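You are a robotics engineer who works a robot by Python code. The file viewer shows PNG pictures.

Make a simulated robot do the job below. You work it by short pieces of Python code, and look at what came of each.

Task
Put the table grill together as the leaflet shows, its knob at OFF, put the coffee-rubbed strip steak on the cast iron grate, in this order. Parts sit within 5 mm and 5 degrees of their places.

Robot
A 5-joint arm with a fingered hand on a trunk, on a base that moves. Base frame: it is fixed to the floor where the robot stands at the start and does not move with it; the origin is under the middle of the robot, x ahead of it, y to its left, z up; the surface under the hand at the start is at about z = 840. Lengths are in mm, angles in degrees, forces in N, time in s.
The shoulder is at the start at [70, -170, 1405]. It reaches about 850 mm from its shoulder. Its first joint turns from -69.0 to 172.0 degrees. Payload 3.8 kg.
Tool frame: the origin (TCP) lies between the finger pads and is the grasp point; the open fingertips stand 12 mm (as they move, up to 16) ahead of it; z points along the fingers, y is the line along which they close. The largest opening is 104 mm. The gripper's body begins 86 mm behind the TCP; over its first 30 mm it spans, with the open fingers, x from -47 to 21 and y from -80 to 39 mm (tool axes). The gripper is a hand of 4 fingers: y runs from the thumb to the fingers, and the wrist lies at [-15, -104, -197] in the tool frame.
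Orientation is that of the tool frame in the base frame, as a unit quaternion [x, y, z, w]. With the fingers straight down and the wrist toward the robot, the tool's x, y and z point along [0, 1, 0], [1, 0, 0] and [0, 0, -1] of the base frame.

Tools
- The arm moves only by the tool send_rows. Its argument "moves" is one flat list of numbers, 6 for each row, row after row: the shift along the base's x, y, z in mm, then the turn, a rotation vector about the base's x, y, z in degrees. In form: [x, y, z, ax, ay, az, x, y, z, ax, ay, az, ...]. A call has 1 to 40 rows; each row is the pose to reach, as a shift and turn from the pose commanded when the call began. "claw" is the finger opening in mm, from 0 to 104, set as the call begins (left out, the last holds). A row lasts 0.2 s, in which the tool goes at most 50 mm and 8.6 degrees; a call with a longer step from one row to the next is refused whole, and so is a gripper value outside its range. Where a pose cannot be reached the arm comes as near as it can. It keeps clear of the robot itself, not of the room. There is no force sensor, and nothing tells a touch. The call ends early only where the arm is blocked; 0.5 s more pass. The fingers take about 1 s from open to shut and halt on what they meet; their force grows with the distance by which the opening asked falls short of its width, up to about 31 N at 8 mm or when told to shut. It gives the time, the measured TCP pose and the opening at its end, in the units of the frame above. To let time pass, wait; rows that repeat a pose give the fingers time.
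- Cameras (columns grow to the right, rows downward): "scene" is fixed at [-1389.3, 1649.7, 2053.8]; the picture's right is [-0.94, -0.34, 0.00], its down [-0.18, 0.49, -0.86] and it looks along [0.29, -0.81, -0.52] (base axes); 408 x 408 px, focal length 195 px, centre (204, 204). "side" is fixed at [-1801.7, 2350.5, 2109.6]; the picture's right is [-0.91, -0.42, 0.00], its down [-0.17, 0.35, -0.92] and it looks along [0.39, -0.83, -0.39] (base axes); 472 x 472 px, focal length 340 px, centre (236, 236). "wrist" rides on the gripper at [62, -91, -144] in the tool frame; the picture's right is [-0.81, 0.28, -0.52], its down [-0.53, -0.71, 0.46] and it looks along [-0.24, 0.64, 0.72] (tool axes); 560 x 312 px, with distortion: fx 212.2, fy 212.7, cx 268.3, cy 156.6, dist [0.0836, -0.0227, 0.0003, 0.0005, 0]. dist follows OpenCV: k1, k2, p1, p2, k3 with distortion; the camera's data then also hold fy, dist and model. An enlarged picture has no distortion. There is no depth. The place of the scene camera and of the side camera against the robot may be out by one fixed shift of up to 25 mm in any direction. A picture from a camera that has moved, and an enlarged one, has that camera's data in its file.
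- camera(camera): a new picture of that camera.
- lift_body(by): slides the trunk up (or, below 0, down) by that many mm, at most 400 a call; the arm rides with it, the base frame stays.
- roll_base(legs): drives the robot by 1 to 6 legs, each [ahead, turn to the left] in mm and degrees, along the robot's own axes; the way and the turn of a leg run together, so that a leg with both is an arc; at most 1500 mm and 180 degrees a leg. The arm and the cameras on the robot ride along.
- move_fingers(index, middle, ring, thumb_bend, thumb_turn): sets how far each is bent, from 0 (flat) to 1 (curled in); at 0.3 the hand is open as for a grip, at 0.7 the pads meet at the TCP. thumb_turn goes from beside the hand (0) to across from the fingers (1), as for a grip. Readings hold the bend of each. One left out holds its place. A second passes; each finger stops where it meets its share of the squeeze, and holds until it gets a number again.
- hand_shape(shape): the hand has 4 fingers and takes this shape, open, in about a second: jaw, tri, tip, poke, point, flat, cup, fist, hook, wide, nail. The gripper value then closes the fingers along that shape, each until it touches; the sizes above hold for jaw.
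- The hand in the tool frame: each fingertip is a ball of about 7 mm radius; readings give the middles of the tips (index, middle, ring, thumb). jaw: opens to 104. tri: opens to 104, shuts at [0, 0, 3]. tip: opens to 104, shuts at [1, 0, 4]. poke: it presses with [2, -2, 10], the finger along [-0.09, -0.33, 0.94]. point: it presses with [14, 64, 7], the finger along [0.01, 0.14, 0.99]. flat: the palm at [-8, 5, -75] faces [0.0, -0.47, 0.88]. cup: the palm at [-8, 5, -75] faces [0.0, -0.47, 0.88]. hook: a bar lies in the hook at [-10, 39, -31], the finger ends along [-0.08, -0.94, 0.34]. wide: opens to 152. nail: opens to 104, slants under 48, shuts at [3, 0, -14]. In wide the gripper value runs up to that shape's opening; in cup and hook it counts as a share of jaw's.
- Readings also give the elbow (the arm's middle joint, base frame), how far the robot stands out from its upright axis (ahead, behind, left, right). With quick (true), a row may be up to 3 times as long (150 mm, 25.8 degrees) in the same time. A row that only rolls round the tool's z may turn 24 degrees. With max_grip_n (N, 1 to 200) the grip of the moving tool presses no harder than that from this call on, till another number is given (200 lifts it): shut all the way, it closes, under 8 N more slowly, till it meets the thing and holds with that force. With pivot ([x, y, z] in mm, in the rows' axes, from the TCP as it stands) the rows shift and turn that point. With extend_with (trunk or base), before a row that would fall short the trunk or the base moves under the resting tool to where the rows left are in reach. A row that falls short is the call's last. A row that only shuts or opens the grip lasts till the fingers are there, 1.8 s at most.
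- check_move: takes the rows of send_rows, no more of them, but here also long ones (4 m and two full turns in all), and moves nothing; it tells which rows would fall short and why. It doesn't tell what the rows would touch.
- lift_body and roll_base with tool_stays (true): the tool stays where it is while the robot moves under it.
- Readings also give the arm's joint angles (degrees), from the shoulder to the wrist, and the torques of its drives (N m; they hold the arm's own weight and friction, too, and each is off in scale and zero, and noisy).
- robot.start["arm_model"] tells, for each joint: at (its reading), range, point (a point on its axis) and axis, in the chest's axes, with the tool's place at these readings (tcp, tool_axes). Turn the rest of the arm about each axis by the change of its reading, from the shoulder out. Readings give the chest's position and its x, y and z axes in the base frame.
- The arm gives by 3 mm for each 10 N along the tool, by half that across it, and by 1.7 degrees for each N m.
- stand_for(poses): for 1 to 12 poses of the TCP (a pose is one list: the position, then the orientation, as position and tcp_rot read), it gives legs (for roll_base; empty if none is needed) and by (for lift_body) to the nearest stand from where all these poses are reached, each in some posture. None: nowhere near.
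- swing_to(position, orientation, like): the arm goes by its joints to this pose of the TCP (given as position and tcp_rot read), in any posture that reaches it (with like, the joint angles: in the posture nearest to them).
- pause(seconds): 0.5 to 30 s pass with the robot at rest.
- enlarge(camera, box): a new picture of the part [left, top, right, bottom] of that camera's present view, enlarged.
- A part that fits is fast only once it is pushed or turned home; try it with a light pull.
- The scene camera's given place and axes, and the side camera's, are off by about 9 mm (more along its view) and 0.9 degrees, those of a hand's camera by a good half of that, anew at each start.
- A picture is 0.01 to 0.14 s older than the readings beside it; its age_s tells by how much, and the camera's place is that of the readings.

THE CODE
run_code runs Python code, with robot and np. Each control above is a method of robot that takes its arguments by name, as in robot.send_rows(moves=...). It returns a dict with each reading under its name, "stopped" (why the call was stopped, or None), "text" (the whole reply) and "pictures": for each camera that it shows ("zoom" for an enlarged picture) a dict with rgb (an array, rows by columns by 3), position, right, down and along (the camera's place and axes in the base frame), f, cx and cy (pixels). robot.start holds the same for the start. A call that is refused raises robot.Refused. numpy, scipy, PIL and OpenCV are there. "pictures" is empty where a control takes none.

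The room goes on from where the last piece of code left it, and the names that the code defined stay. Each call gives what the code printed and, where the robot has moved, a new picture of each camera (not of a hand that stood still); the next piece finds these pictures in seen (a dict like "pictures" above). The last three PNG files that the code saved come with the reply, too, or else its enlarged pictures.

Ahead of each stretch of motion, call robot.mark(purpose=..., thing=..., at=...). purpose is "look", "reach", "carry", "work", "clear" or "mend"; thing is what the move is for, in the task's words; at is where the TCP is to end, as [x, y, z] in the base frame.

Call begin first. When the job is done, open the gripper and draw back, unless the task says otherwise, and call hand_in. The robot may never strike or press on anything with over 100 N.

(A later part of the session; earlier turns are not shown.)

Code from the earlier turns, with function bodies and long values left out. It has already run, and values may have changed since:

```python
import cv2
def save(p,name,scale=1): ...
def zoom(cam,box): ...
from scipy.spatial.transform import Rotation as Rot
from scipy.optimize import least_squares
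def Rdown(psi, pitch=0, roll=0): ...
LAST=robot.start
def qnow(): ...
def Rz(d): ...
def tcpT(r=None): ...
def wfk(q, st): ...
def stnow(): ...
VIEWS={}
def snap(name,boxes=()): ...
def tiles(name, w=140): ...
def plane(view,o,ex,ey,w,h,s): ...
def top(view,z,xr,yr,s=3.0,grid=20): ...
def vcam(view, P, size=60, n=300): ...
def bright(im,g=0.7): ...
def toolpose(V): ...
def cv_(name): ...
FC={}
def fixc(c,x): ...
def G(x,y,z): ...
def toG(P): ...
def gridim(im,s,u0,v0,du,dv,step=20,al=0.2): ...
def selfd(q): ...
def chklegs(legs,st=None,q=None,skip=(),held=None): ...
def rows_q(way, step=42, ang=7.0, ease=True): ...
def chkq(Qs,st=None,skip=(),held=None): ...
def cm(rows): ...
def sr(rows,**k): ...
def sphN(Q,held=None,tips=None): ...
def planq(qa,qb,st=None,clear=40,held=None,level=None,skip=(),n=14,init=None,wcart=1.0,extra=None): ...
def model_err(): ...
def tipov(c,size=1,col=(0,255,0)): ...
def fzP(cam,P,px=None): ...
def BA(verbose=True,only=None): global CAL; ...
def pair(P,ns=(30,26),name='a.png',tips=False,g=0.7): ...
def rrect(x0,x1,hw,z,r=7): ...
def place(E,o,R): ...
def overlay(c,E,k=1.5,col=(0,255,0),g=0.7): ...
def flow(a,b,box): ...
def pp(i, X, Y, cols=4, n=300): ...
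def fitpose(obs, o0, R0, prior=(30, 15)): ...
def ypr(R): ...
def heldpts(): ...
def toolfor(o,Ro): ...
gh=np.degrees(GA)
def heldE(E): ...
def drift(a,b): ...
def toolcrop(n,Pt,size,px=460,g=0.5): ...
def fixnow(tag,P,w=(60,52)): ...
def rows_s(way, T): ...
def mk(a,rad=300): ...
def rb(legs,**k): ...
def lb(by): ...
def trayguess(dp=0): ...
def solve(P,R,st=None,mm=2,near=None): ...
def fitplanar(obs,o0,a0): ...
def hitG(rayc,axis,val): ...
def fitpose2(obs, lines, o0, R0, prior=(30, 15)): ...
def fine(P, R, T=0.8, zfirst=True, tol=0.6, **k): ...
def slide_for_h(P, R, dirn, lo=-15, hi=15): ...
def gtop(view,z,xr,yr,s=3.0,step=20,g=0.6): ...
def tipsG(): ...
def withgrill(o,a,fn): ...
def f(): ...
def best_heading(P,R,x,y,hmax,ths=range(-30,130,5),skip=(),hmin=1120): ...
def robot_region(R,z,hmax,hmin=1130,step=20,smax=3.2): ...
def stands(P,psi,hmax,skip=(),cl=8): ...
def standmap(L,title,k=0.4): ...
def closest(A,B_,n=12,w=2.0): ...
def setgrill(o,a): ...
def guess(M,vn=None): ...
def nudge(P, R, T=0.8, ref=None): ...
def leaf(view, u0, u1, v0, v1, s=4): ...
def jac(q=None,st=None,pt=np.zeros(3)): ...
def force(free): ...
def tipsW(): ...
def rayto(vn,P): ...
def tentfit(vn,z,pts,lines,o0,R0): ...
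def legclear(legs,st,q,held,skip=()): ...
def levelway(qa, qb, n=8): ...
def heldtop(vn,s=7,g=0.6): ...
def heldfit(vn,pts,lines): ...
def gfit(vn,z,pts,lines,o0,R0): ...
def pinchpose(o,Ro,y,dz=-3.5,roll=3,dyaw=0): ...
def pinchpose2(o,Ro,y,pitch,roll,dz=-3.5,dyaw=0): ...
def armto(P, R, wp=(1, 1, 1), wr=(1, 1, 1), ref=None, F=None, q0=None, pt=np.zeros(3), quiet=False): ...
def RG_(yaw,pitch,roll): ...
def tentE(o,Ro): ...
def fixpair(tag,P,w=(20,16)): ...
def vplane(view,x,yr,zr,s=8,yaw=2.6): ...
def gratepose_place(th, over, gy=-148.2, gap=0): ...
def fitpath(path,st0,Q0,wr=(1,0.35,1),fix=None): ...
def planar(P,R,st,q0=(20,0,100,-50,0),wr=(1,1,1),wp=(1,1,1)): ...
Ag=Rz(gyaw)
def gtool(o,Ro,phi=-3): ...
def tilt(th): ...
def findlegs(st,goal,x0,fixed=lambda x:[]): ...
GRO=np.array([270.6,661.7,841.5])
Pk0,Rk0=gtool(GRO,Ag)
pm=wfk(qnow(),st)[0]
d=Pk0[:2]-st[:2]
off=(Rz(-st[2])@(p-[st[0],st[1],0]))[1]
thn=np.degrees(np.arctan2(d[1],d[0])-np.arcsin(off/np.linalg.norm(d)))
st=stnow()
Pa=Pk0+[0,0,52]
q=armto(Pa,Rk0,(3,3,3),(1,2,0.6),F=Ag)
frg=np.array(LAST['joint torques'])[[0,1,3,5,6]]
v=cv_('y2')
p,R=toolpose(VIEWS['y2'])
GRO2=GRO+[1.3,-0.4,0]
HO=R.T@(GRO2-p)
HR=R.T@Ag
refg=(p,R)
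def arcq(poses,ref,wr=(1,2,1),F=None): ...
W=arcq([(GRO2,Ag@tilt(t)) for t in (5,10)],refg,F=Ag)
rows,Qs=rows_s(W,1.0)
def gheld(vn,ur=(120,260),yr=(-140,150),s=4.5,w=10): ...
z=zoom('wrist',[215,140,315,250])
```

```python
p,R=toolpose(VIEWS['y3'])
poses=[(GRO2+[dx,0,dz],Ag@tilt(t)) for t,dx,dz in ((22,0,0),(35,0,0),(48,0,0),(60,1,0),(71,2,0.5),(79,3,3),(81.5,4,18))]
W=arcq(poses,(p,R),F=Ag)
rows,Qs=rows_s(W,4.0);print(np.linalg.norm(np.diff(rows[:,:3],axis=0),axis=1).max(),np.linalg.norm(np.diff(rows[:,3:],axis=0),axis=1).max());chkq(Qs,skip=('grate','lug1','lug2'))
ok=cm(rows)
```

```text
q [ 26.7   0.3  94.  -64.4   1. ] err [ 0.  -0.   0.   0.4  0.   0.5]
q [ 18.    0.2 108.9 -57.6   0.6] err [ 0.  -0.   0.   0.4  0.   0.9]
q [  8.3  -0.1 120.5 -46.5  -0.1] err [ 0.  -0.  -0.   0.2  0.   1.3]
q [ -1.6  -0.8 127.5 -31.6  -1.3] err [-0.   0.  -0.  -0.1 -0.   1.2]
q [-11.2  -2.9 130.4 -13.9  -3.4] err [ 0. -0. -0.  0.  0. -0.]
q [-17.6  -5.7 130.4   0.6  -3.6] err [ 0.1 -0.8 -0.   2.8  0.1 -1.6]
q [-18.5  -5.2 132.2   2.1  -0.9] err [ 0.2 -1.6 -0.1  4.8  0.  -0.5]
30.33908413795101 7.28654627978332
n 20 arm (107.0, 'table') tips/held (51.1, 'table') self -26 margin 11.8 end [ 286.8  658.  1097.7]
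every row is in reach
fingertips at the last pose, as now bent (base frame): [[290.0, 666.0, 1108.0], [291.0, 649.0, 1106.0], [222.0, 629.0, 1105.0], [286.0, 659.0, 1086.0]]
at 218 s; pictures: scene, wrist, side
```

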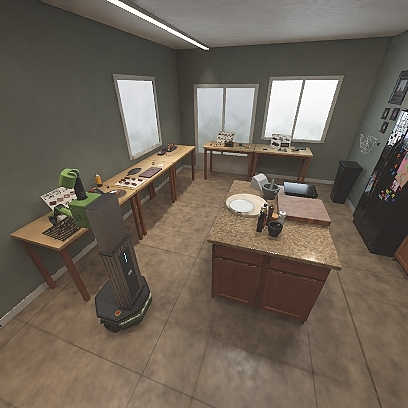

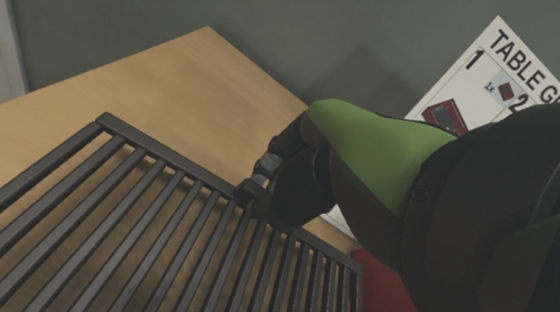

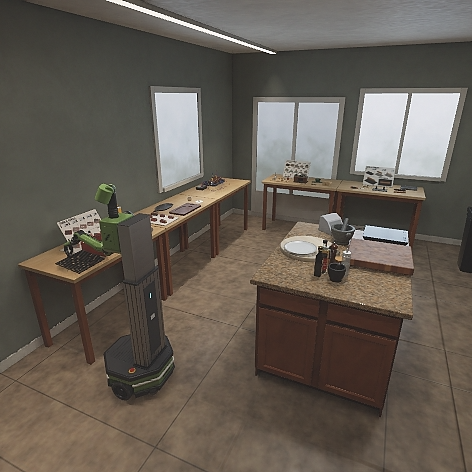

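```python
def arcp(poses,ref,side=(0.3,0.0),dz=0):
    # planar arm path: j2 and the wrist roll are led to 'side'; position along the plane and pitch are met
    st=stnow();B=Rz(st[2]);q0_=qnow();pm,Rm=wfk(q0_,st);p0,R0_=ref;dR=Rm.T@R0_;W=[q0_];n=len(poses)
    for i,(o_,R_) in enumerate(poses):
        P_,Rt_=toolfor(o_,R_);t=min(1,(i+1)/max(1,n-2));s2=q0_[[1,4]]*(1-t)+np.array(side)*t
        def f(x):
            q=np.array([x[0],s2[0],x[1],x[2],s2[1]]);pp_,Rq=wfk(q,st);e=B.T@(pp_-pm+p0-P_);r=B.T@np.degrees(Rot.from_matrix(Rq@dR@Rt_.T).as_rotvec());return [e[0],e[2],r[1]]
        x=least_squares(f,W[-1][[0,2,3]]).x;q=np.array([x[0],s2[0],x[1],x[2],s2[1]]);W.append(q)
        pp_,Rq=wfk(q,st);print(q.round(1),'dpos',(pp_-pm+p0-P_).round(1),'drot',np.degrees(Rot.from_matrix(Rq@dR@Rt_.T).as_rotvec()).round(1),round(selfd(q)))
    return np.array(W)
W=arcp(poses,(p,R))
rows,Qs=rows_s(W,4.0);print(np.linalg.norm(np.diff(rows[:,3:],axis=0),axis=1).max())
if cm(rows): sr(rows)
print(LAST['fingertips'])
c=snap('y4');tiles('y4')
save(np.vstack([gheld('y3'),gheld('y4')]),'a.png')
z=zoom('wrist',[215,140,315,250]);save(bright(z['rgb'],0.5),'b.png',2)
def fixwide(tag,P,w=(90,80)):
    fixnow(tag,[P],w);return np.hstack([cv2.resize(bright(VIEWS[k+tag]['tiles'][0]['rgb'],0.6),(700,700),interpolation=cv2.INTER_CUBIC) for k in 'SC'])
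save(fixwide('n0',[280,660,980]),'c.png')
```

```text
[ 26.7   0.1  93.9 -64.4   0.9] dpos [-0.1  1.4 -0. ] drot [0.4 0.  0.7] 5
[ 18.    0.2 108.9 -57.6   0.7] dpos [-0.   0.1 -0. ] drot [0.4 0.  0.9] 7
[  8.3   0.2 120.5 -46.5   0.4] dpos [ 0.1 -1.3 -0. ] drot [0.4 0.  1.2] 11
[ -1.6   0.3 127.5 -31.6   0.2] dpos [ 0.2 -2.7 -0. ] drot [0.3 0.  1.3] 14
[-11.1   0.3 130.4 -14.    0. ] dpos [ 0.3 -4.   0. ] drot [0.2 0.  1.5] 14
[-17.4   0.3 130.5   0.2   0. ] dpos [ 0.4 -4.9  0. ] drot [0.3 0.  1.6] -7
[-18.3   0.3 132.4   1.6   0. ] dpos [ 0.4 -5.1 -0. ] drot [0.4 0.  1.6] -11
7.225759772133547
every row is in reach
fingertips at the last pose, as now bent (base frame): [[289.0, 664.0, 1107.0], [292.0, 646.0, 1107.0], [223.0, 624.0, 1107.0], [286.0, 654.0, 1087.0]]
{'stopped': None, 'time_s': 223.0, 'position': [284.9, 654.9, 1098.3], 'width': 3.0, 'joint angles': [-18.4, 0.3, 0.0, 132.8, 0.0, 1.3, 0.3], 'robot x, y, heading': [-204.4, 770.9, 4.8], 'chest position': [-200.7, 769.0, 1276.3], 'joint torques': [8.59, -2.56, 1.62, 12.82, -0.15, 3.78, 0.17]}
[[7.3, 6.1, 3.4], [-8.0, 5.6, 2.8], [-24.8, -4.2, -65.2], [0.4, -15.3, 3.7]]
at 223 s; pictures: scene, wrist, side, a.png, b.png, c.png
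```

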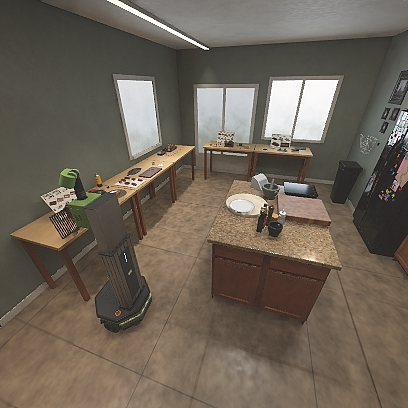

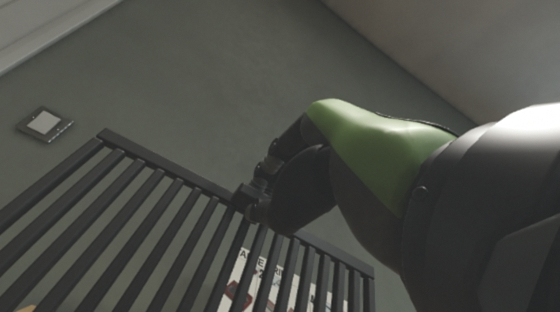

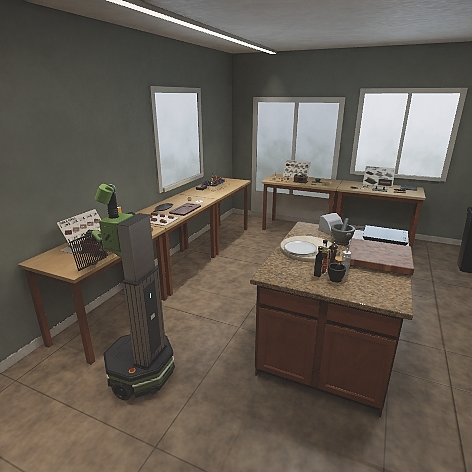

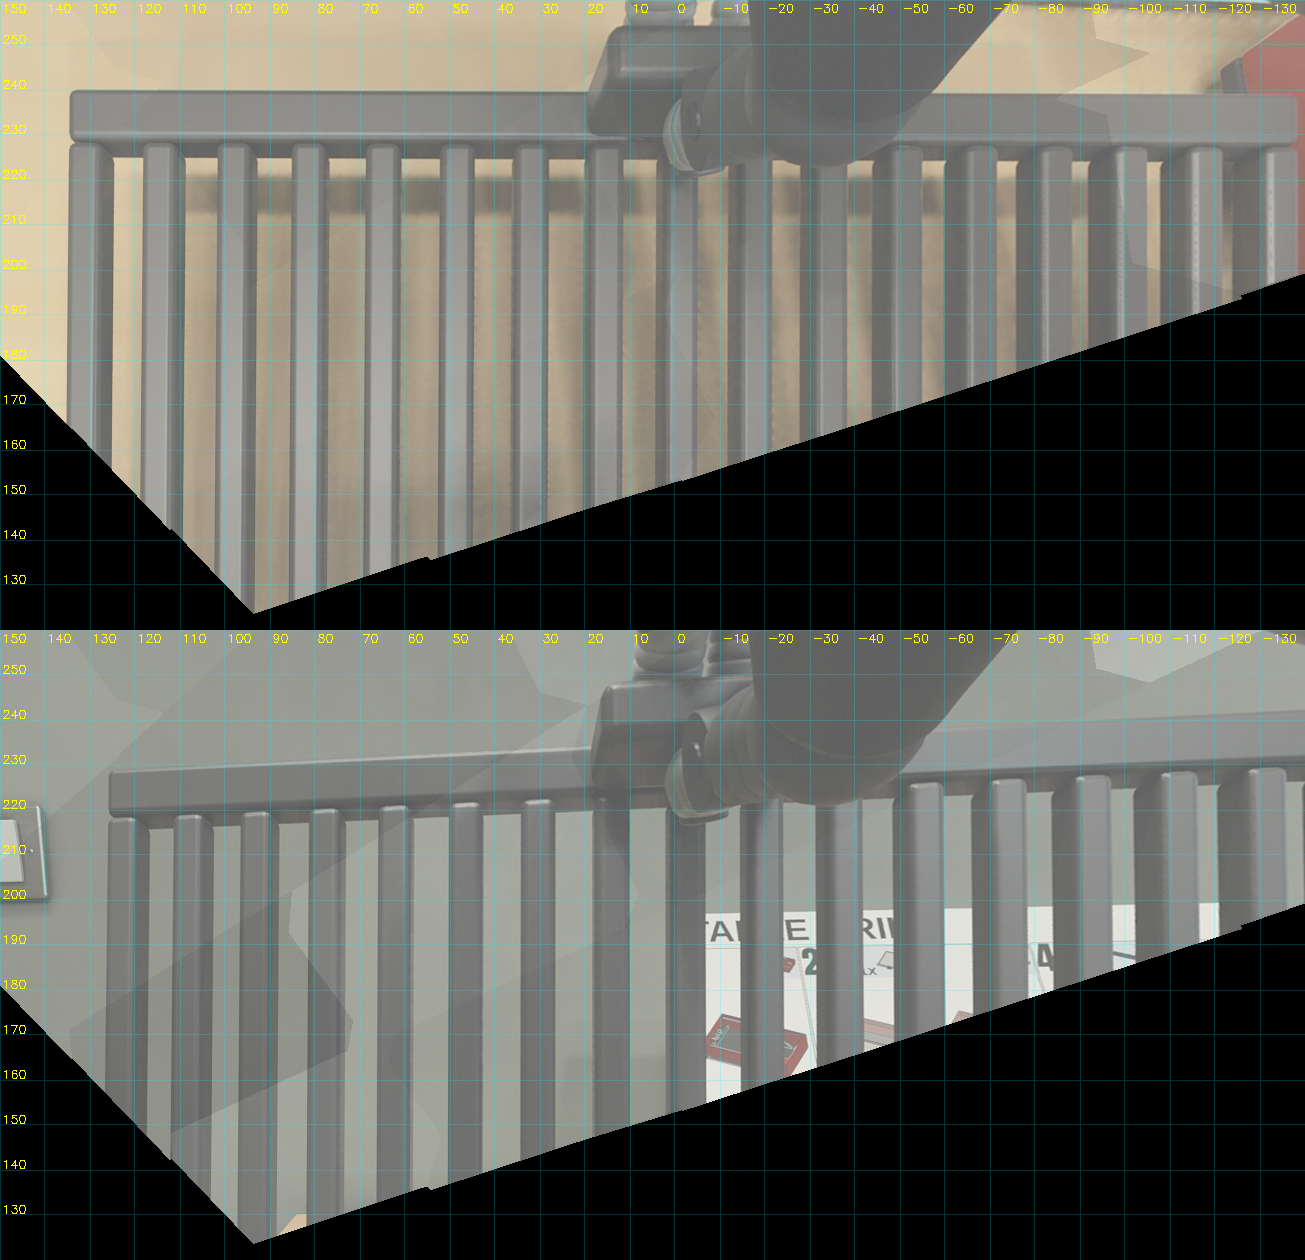

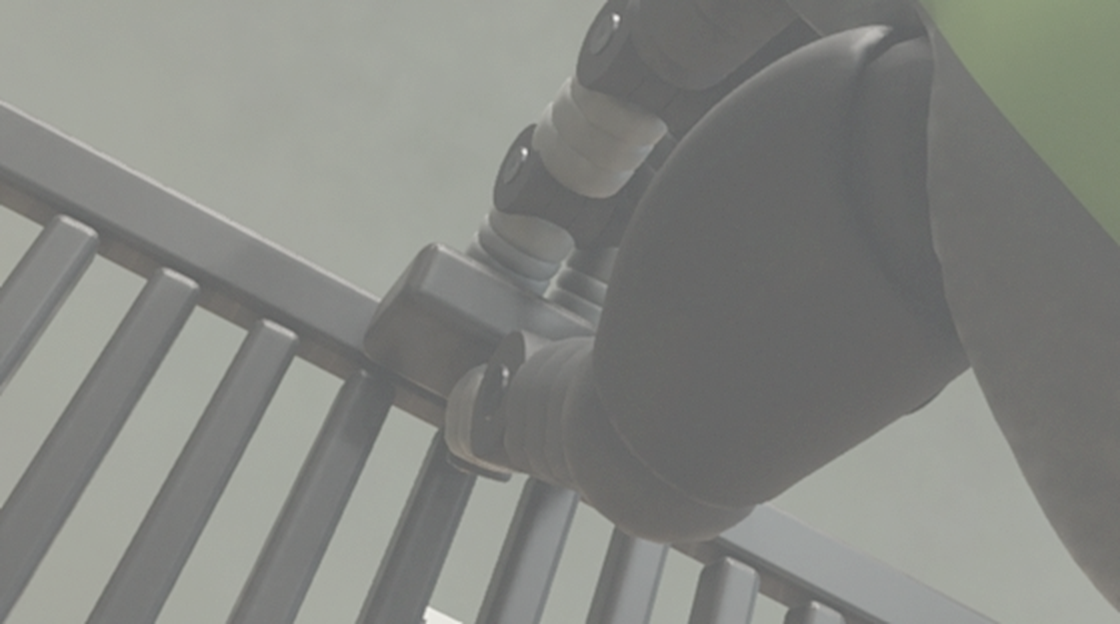

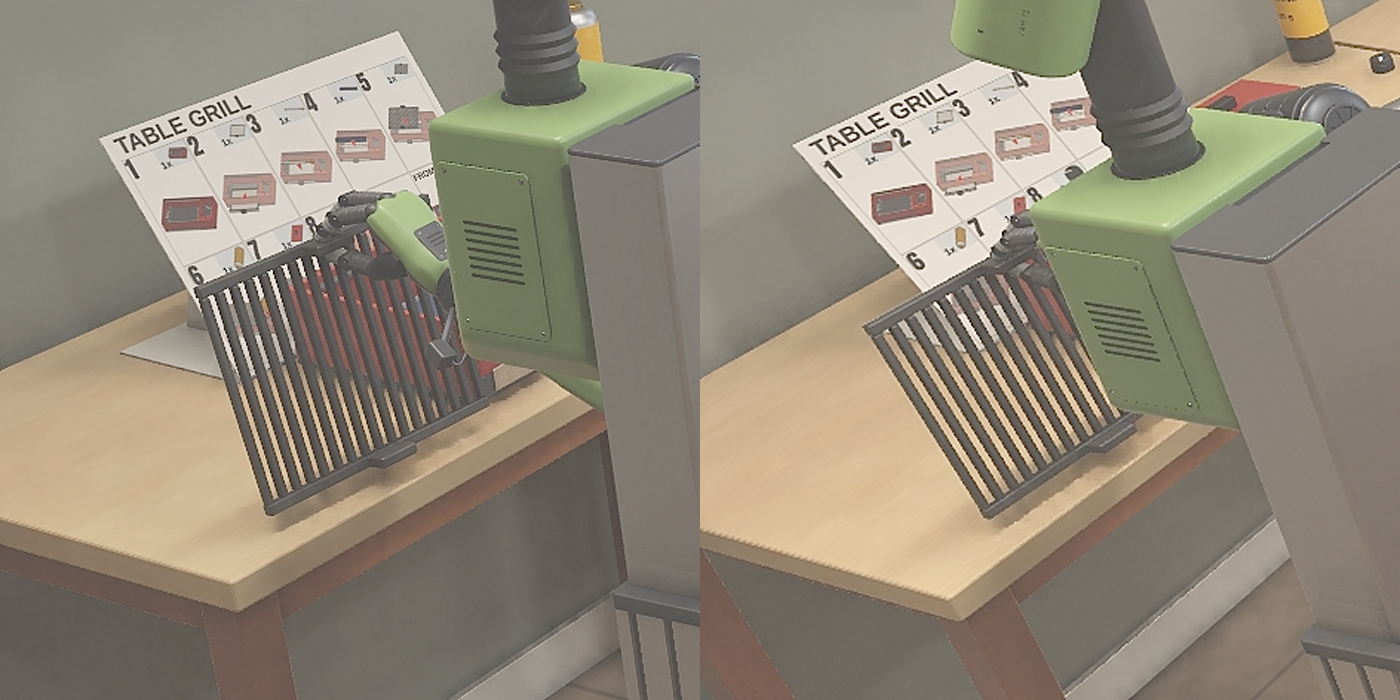

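```python
def grfit(vn,bars,lines,ur=(120,260),yr=(-140,150),s=4.5,Y0=0):
    p,R=toolpose(VIEWS[vn]);o=p+R@HO;Ro=R@HR
    ry=lambda X,Y:rayto(vn,o+Ro@[ur[1]-(Y-Y0)/s,yr[1]-X/s,10])
    c0=np.array([235,0,20.]);obs=[(np.array([229.3,133.3-16.66*k,8])-c0,ry(*xy),0.3) for k,xy in bars.items()]
    ls=[(np.array(m)-c0,e,ry(*xy),0.25) for m,e,xy in lines]
    o2,R2=fitpose2(obs,ls,o+Ro@c0,Ro);o2=o2-R2@c0
    print('near edge',o2.round(1),'G',toG(o2).round(1),'lug G',toG(o2+R2@c0).round(1),'rel. to before',np.degrees(Rot.from_matrix(Ro.T@R2).as_rotvec()).round(1))
    e=R2[:,1];print('edge yaw',round(np.degrees(np.arctan2(-e[0],e[1])),2),'edge roll',round(np.degrees(np.arcsin(e[2])),2),'tilt',round(np.degrees(np.arctan2(R2[2,0],R2[2,2])),2))
    print('tips',[(R2.T@(p+R@t-o2)).round(1).tolist() for t in np.array(LAST['fingertips'])[[0,1,3]]])
    return R.T@(o2-p),R.T@R2
FE=([239.6,0,9.6],[0,1,0]);LE=([0,136.7,7.6],[1,0,0]);LG=([239.4,0,34.4],[0,1,0])
HOa,HRa=HO.copy(),HR.copy()
HOn,HRn=grfit('y4',{1:(191,815),2:(258,812),3:(326,809),4:(396,806),5:(466,803),6:(538,800),11:(925,783),12:(1008,780),13:(1092,776),14:(1178,772),15:(1267,768)},[(*FE,(120,770)),(*FE,(580,748)),(*FE,(1300,709)),(*LE,(105,1075)),(*LE,(108,830))],Y0=630)
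HO,HR=HOn,HRn
save(gheld('y4'),'a.png')
```

```text
res [1.8 1.5 0.9 0.9 0.7 1.2 0.9 1.  0.8 0.6 0.7] [ 1.7  0.8  2.9 -0.5 -1.6] sd [0.26 0.17 0.16 0.08 0.55 0.2 ]
near edge [265.3 654.3 857.4] G [-21.1 156.9 857.4] lug G [   2.2  155.7 1092.1] rel. to before [-6.   1.9 -0.1]
edge yaw -1.66 edge roll -0.08 tilt 79.45
tips [[246.8, 8.2, 22.5], [246.6, -7.1, 21.4], [225.5, 0.9, 21.7]]
at 223 s; pictures: a.png
```

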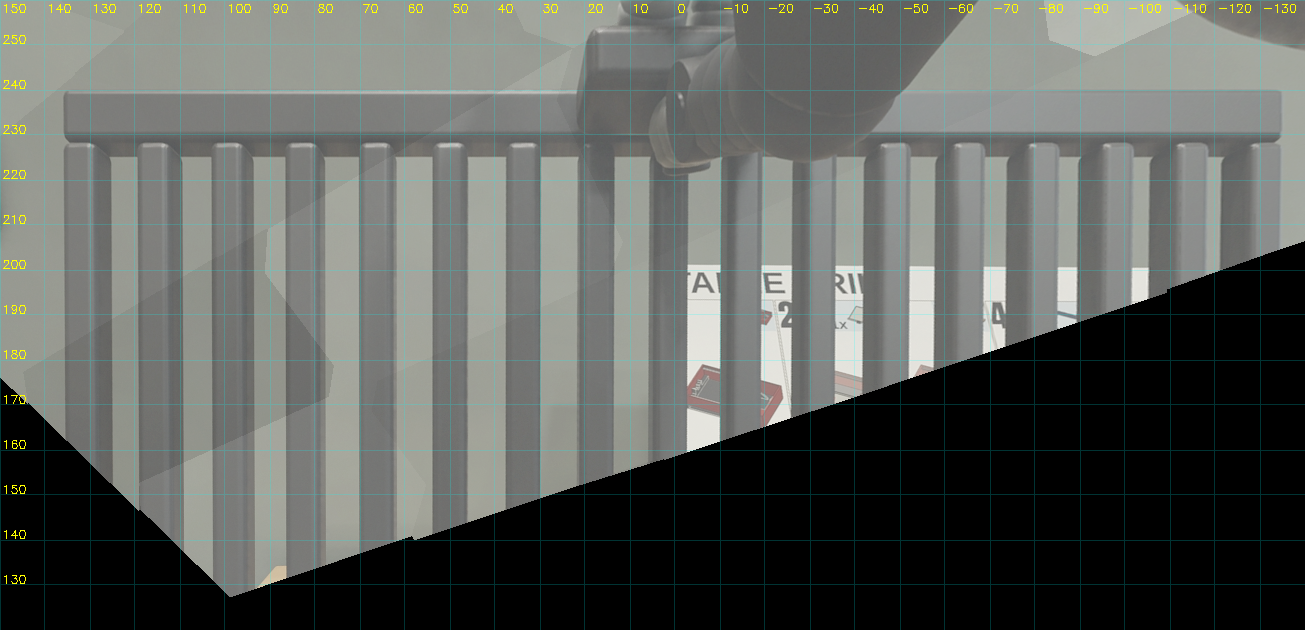

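```python
H=heldpts();st=stnow();p,R=toolpose(VIEWS['y4']);lug=p+R@(HO+HR@[235,0,20]);loc=Rz(-st[2])@(lug-[st[0],st[1],0]);print(loc)
stl=np.r_[G(-loc[0]-150,-148.2-loc[1],0)[:2],gh,1340];print(stl)
legs=findlegs(st,stl,[[-60,60],[-310,0],[0,-62]]);print(legs.round(1))
s_=np.r_[st[:3],st[3]+63];chklegs(legs,s_,held=H,skip=('grate','lug1','lug2'))
```

```text
[ 478.   -155.67 1092.08]
[-335.36  481.41    2.22 1340.  ]
[[ -45.1   62.4]
 [-292.5    0.7]
 [  14.7  -65.7]]
end [-335.4  481.4    2.2 1339.3] tcp [ 145.  346. 1162.] base 184 arm (243.9, 'table') tips/held (63.0, 'gfront')
at 223 s; pictures: none, as the robot has not moved
```

```python
lb(63)
legs=findlegs(stnow(),stl,legs);rb(legs)
print(LAST['fingertips'],stnow())
c=snap('y5');tiles('y5')
save(gheld('y5'),'a.png')
z=zoom('wrist',[215,140,315,250]);save(bright(z['rgb'],0.5),'b.png',2)
save(fixwide('n1',[220,350,1000],(70,64)),'c.png')
```

```text
{'stopped': None, 'time_s': 224.3, 'position': [285.4, 654.7, 1161.1], 'width': 2.9, 'joint angles': [-18.4, 0.4, 0.0, 132.9, 0.0, 1.2, 0.2], 'robot x, y, heading': [-204.4, 770.9, 4.8], 'chest position': [-199.8, 769.2, 1339.7], 'joint torques': [9.35, -2.46, 1.53, 12.62, -0.14, 3.69, 0.1]}
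{'stopped': None, 'time_s': 232.4, 'position': [138.5, 343.4, 1160.9], 'width': 3.5, 'joint angles': [-18.4, 0.5, 0.0, 133.0, 0.0, 0.9, 0.3], 'robot x, y, heading': [-338.1, 489.3, 1.5], 'chest position': [-340.5, 486.1, 1340.3], 'joint torques': [9.03, -1.88, 1.52, 12.66, -0.13, 3.75, 0.25]}
[[7.3, 6.8, 3.5], [-8.8, 6.9, 4.2], [-24.8, -4.2, -65.2], [0.0, -13.0, 2.2]] [-340.5   486.1     1.43 1340.3 ]
at 232 s; pictures: scene, wrist, side, a.png, b.png, c.png
```

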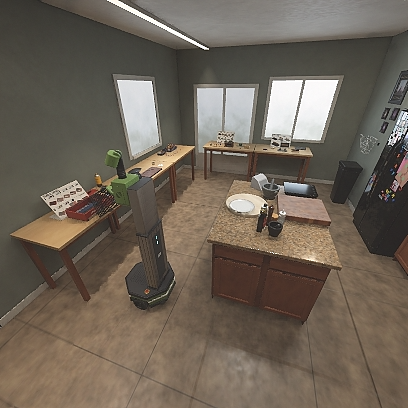

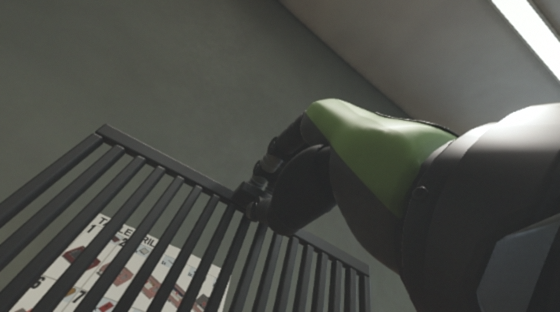

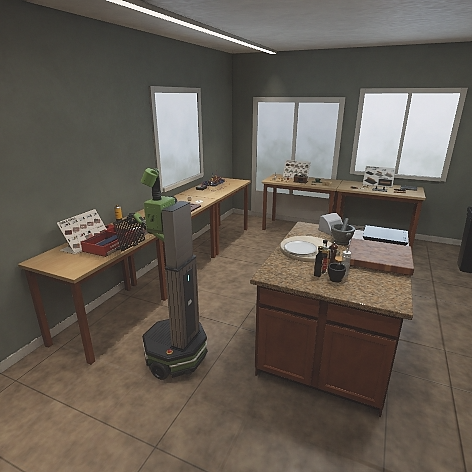

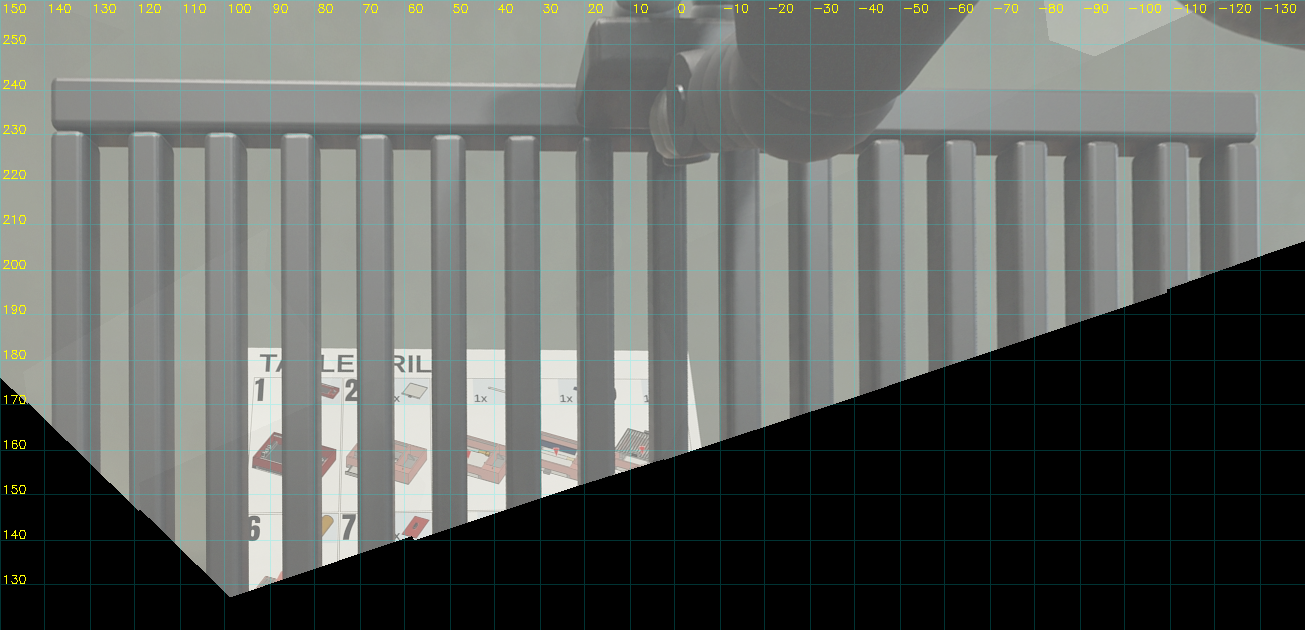

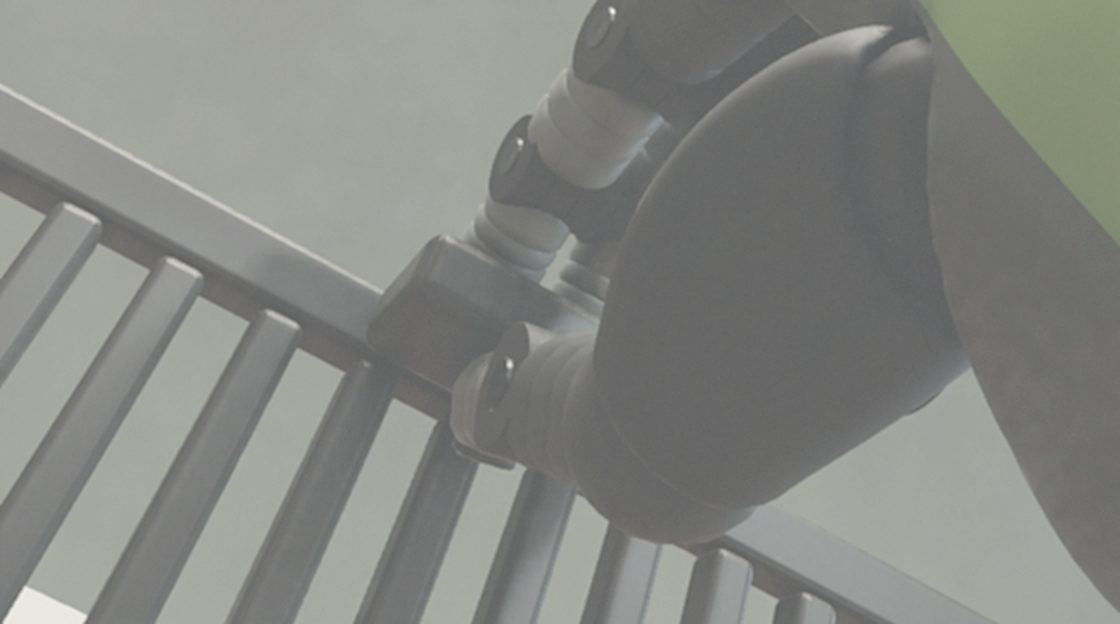

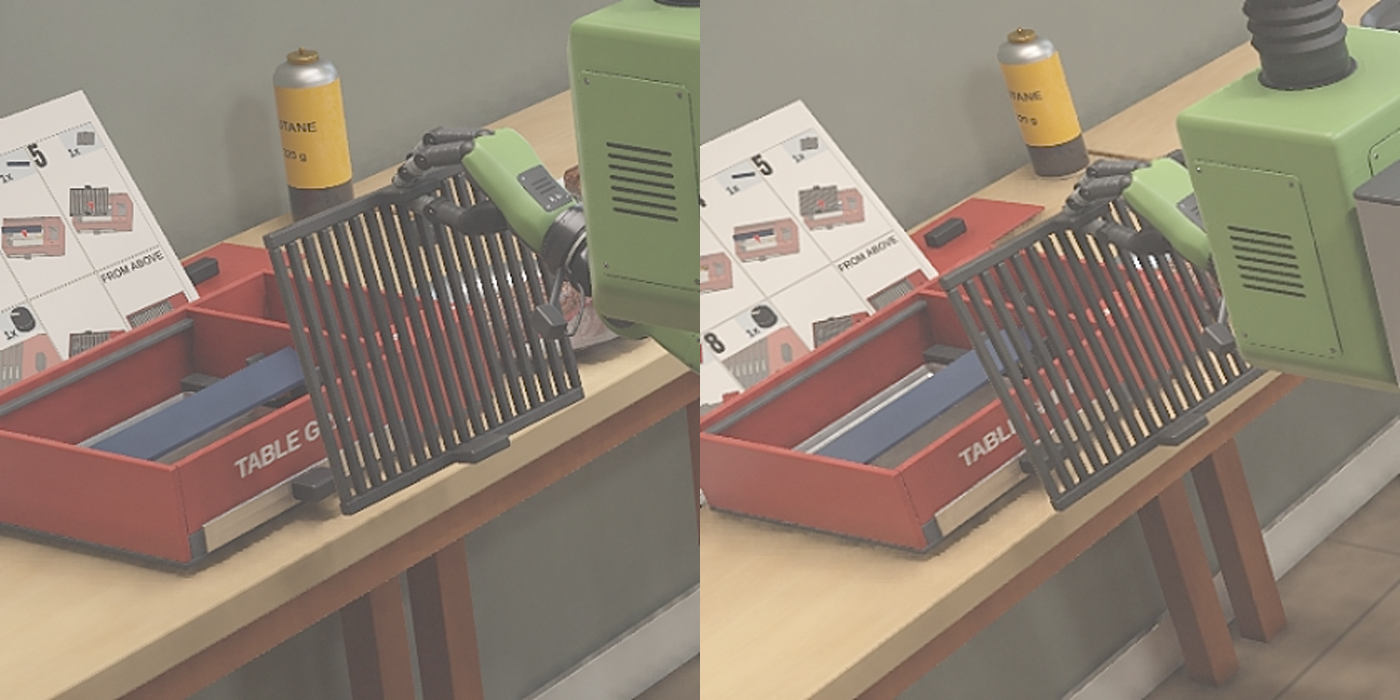

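```python
def grfit(vn,bars,lines,ur=(120,260),yr=(-140,150),s=4.5,Y0=0):
    p,R=toolpose(VIEWS[vn]);o=p+R@HO;Ro=R@HR
    ry=lambda X,Y:rayto(vn,o+Ro@[ur[1]-(Y-Y0)/s,yr[1]-X/s,10])
    c0=np.array([235,0,20.]);obs=[(np.array([228.2,133.3-16.64*k,10])-c0,ry(*xy),0.4) for k,xy in bars.items()]
    ls=[(np.array(m)-c0,e,ry(*xy),0.2) for m,e,xy in lines]
    o2,R2=fitpose2(obs,ls,o+Ro@c0,Ro);o2=o2-R2@c0
    print('near edge G',toG(o2).round(1),'lug G',toG(o2+R2@c0).round(1),'rel. to before',np.degrees(Rot.from_matrix(Ro.T@R2).as_rotvec()).round(1))
    e=R2[:,1];print('edge yaw',round(np.degrees(np.arctan2(-e[0],e[1]))-gh,2),'edge roll',round(np.degrees(np.arcsin(e[2])),2),'tilt',round(np.degrees(np.arctan2(R2[2,0],R2[2,2])),2))
    print('tips',[(R2.T@(p+R@t-o2)).round(1).tolist() for t in np.array(LAST['fingertips'])[[0,1,3]]])
    return R.T@(o2-p),R.T@R2
FE=([240.1,0,10],[0,1,0]);LE=([0,137.1,10],[1,0,0]);RE=([0,-136.4,10],[1,0,0])
HO,HR=grfit('y5',{0:(68,131),1:(145,132),2:(221,133),3:(297,134),4:(372,135),5:(448,135),6:(522,136),11:(888,140),12:(961,141),13:(1032,141),14:(1103,142),15:(1173,143),16:(1242,143)},[(*FE,(60,79)),(*FE,(570,85)),(*FE,(1250,93)),(*LE,(51,150)),(*LE,(52,435)),(*RE,(1257,150)),(*RE,(1260,250))])
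save(gheld('y5'),'a.png')
```

```text
res [0.7 0.6 0.5 0.4 0.5 0.5 0.4 0.1 0.6 0.4 0.3 0.  0.7] [-0.6 -0.6 -0.6 -0.1  0.7 -0.6  0.7] sd [0.25 0.19 0.14 0.07 0.39 0.16]
near edge G [-180.6 -149.8  922. ] lug G [-154.4 -150.7 1156.4] rel. to before [1.8 0.5 0.3]
edge yaw -5.34 edge roll -0.37 tilt 78.77
tips [[245.2, 8.1, 24.6], [245.6, -7.9, 22.6], [225.6, 0.4, 25.4]]
at 232 s; pictures: a.png
```

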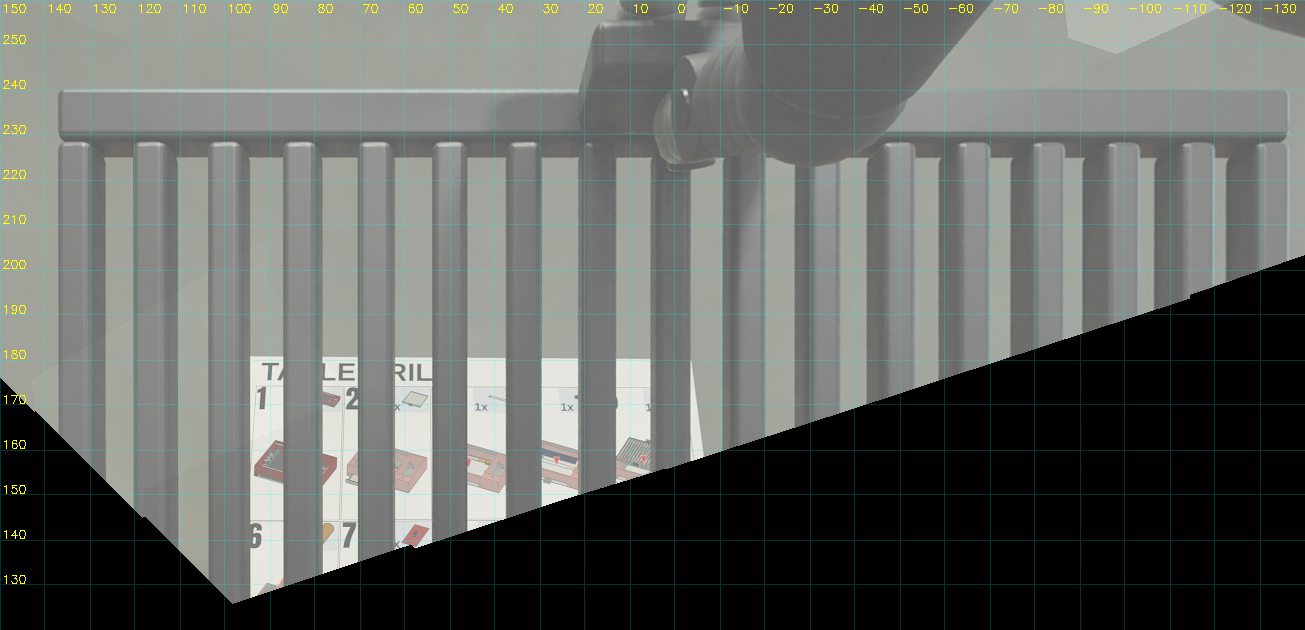

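```python
rb([[157,0.45]])
c=snap('y6');tiles('y6');print(stnow(),LAST['fingertips'])
p,R=toolpose(VIEWS['y6']);o=p+R@HO;Ro=R@HR
print('near edge',toG(o).round(1),'lug',toG(o+Ro@[235,0,20]).round(1),'corners',toG(o+Ro@[18,137,0]).round(1),toG(o+Ro@[18,-137,0]).round(1))
save(gheld('y6'),'a.png')
def grE(o,Ro):
    C=lambda u,y,w:o+Ro@[u,y,w]
    return [(C(0,137,10),C(240,137,10)),(C(0,137,0),C(240,137,0)),(C(0,-136.4,10),C(240,-136.4,10)),(C(0,137,10),C(0,-136.4,10)),(C(240,137,10),C(240,-136.4,10)),(C(0,137,0),C(0,137,10))]
rimE=[(G(0,0,940),G(259,0,940)),(G(8,-8.5,940),G(251,-8.5,940)),(G(0,0,940),G(0,-399,940)),(G(0,0,940),G(0,0,850)),(G(8,-287.7,940),G(251,-287.7,940)),(G(8,-8.5,940),G(8,-287.7,940)),(G(251,-8.5,940),G(251,-287.7,940))]
def fixov(tag,P,E,w=(40,34)):
    fixnow(tag,[P],w);ims=[]
    for k,cam in (('S','side'),('C','scene')):
        t=fixc(VIEWS[k+tag]['tiles'][0],FC[cam]);kk=700/t['rgb'].shape[0]
        ims.append(np.vstack([cv2.resize(bright(t['rgb'],0.55),(700,700),interpolation=cv2.INTER_CUBIC),overlay(t,E,kk,g=0.55)[:700,:700]]))
    return np.hstack(ims)
save(fixov('n2',G(0,-120,960),grE(o,Ro)+rimE),'c.png')
```

```text
{'stopped': None, 'time_s': 234.4, 'position': [294.2, 350.9, 1161.3], 'width': 3.8, 'joint angles': [-18.3, 0.5, 0.0, 133.0, 0.0, 1.0, 0.3], 'robot x, y, heading': [-188.0, 489.0, 1.5], 'chest position': [-185.6, 490.2, 1340.0], 'joint torques': [9.22, -1.86, 1.69, 12.25, -0.13, 3.83, 0.23]}
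[-185.6   490.2     1.84 1340.  ] [[7.3, 6.8, 3.5], [-8.8, 6.9, 4.2], [-24.8, -4.2, -65.2], [-0.8, -12.0, 2.4]]
near edge [ -23.9 -148.2  922.8] lug [   1.8 -149.1 1157.2] corners [ -8.8 -11.9 939.7] [ -32.1 -284.9  941.2]
at 234 s; pictures: scene, wrist, side, a.png, c.png
```

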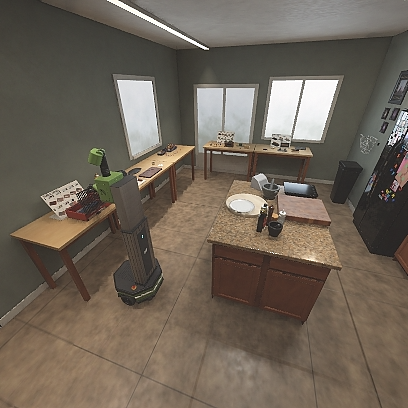

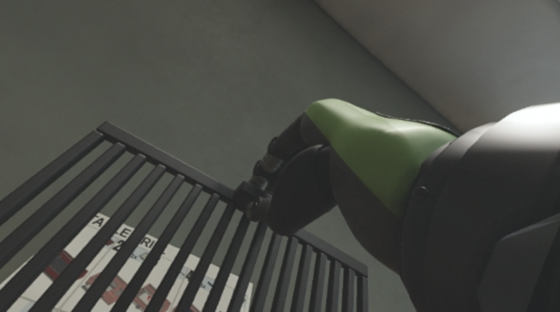

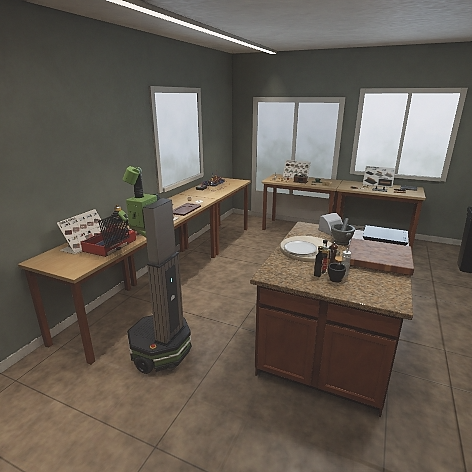

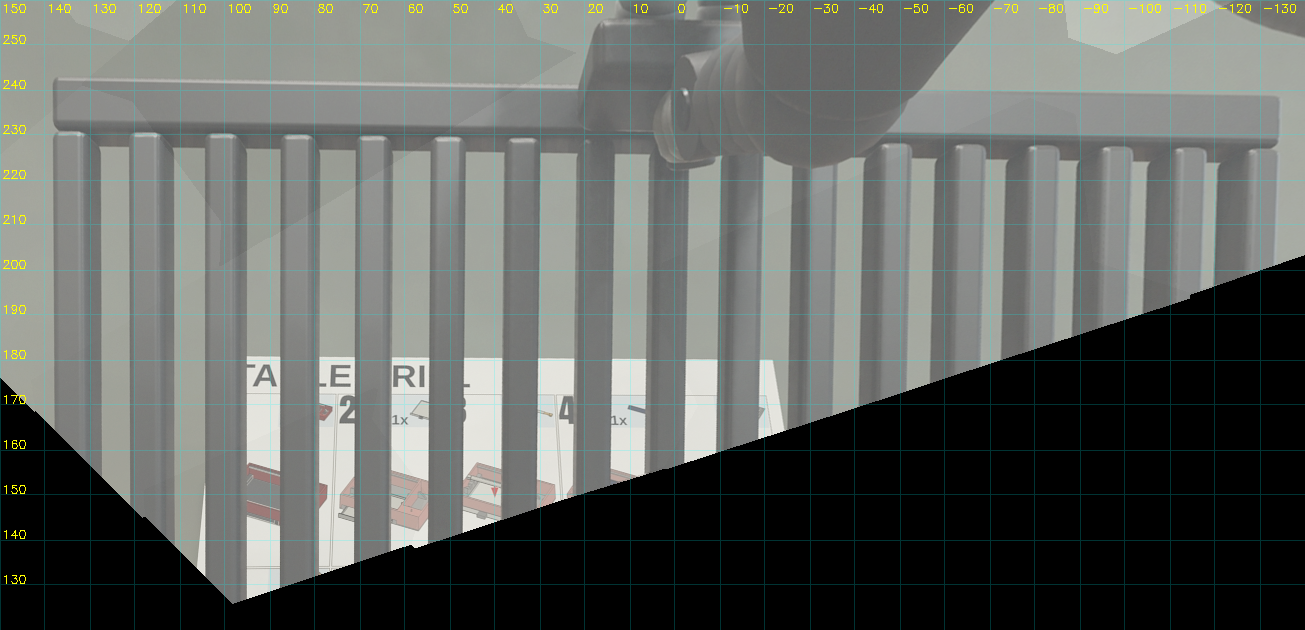

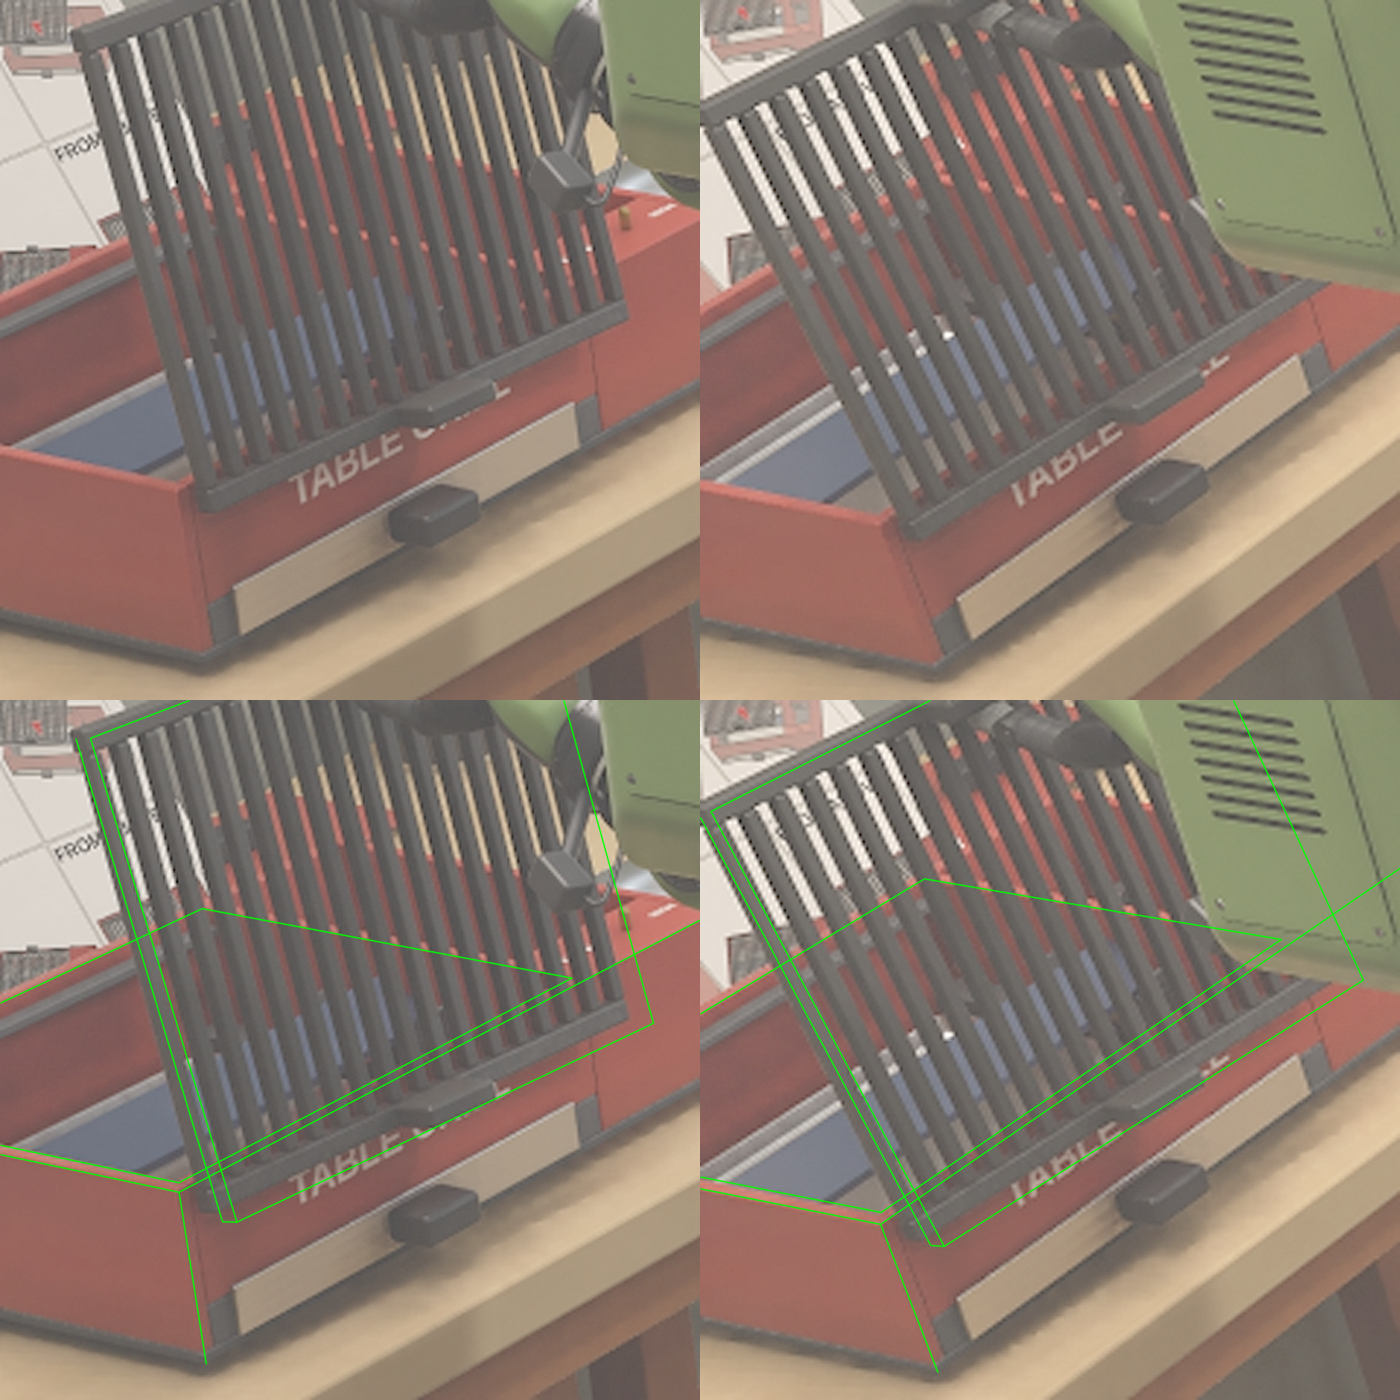

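```python
c=snap('y7');tiles('y7');print(LAST['time_s'],c.get('age_s'))
save(gheld('y7'),'a.png')
fixnow('n3',[G(0,-10,930),G(-15,-285,930),G(0,-10,1150)],(20,16))
ims=[]
for k,cam in (('S','side'),('C','scene')):
    V=VIEWS[k+'n3'];vv=fixc(V,FC[cam]);vv['tiles']=[fixc(t,FC[cam]) for t in V['tiles']]
    row=[]
    for P_ in (G(0,-10,930),G(-15,-285,930),G(10,-10,1150)):
        cc=vcam(vv,P_,90,450);VIEWS['tmp%s%d'%(k,len(row))]=cc;row.append(overlay(cc,grE(o,Ro)+rimE,1,g=0.55))
    ims.append(np.hstack(row))
save(np.vstack(ims),'c.png')
```

```text
234.4 0.025
at 234 s; pictures: a.png, c.png
```

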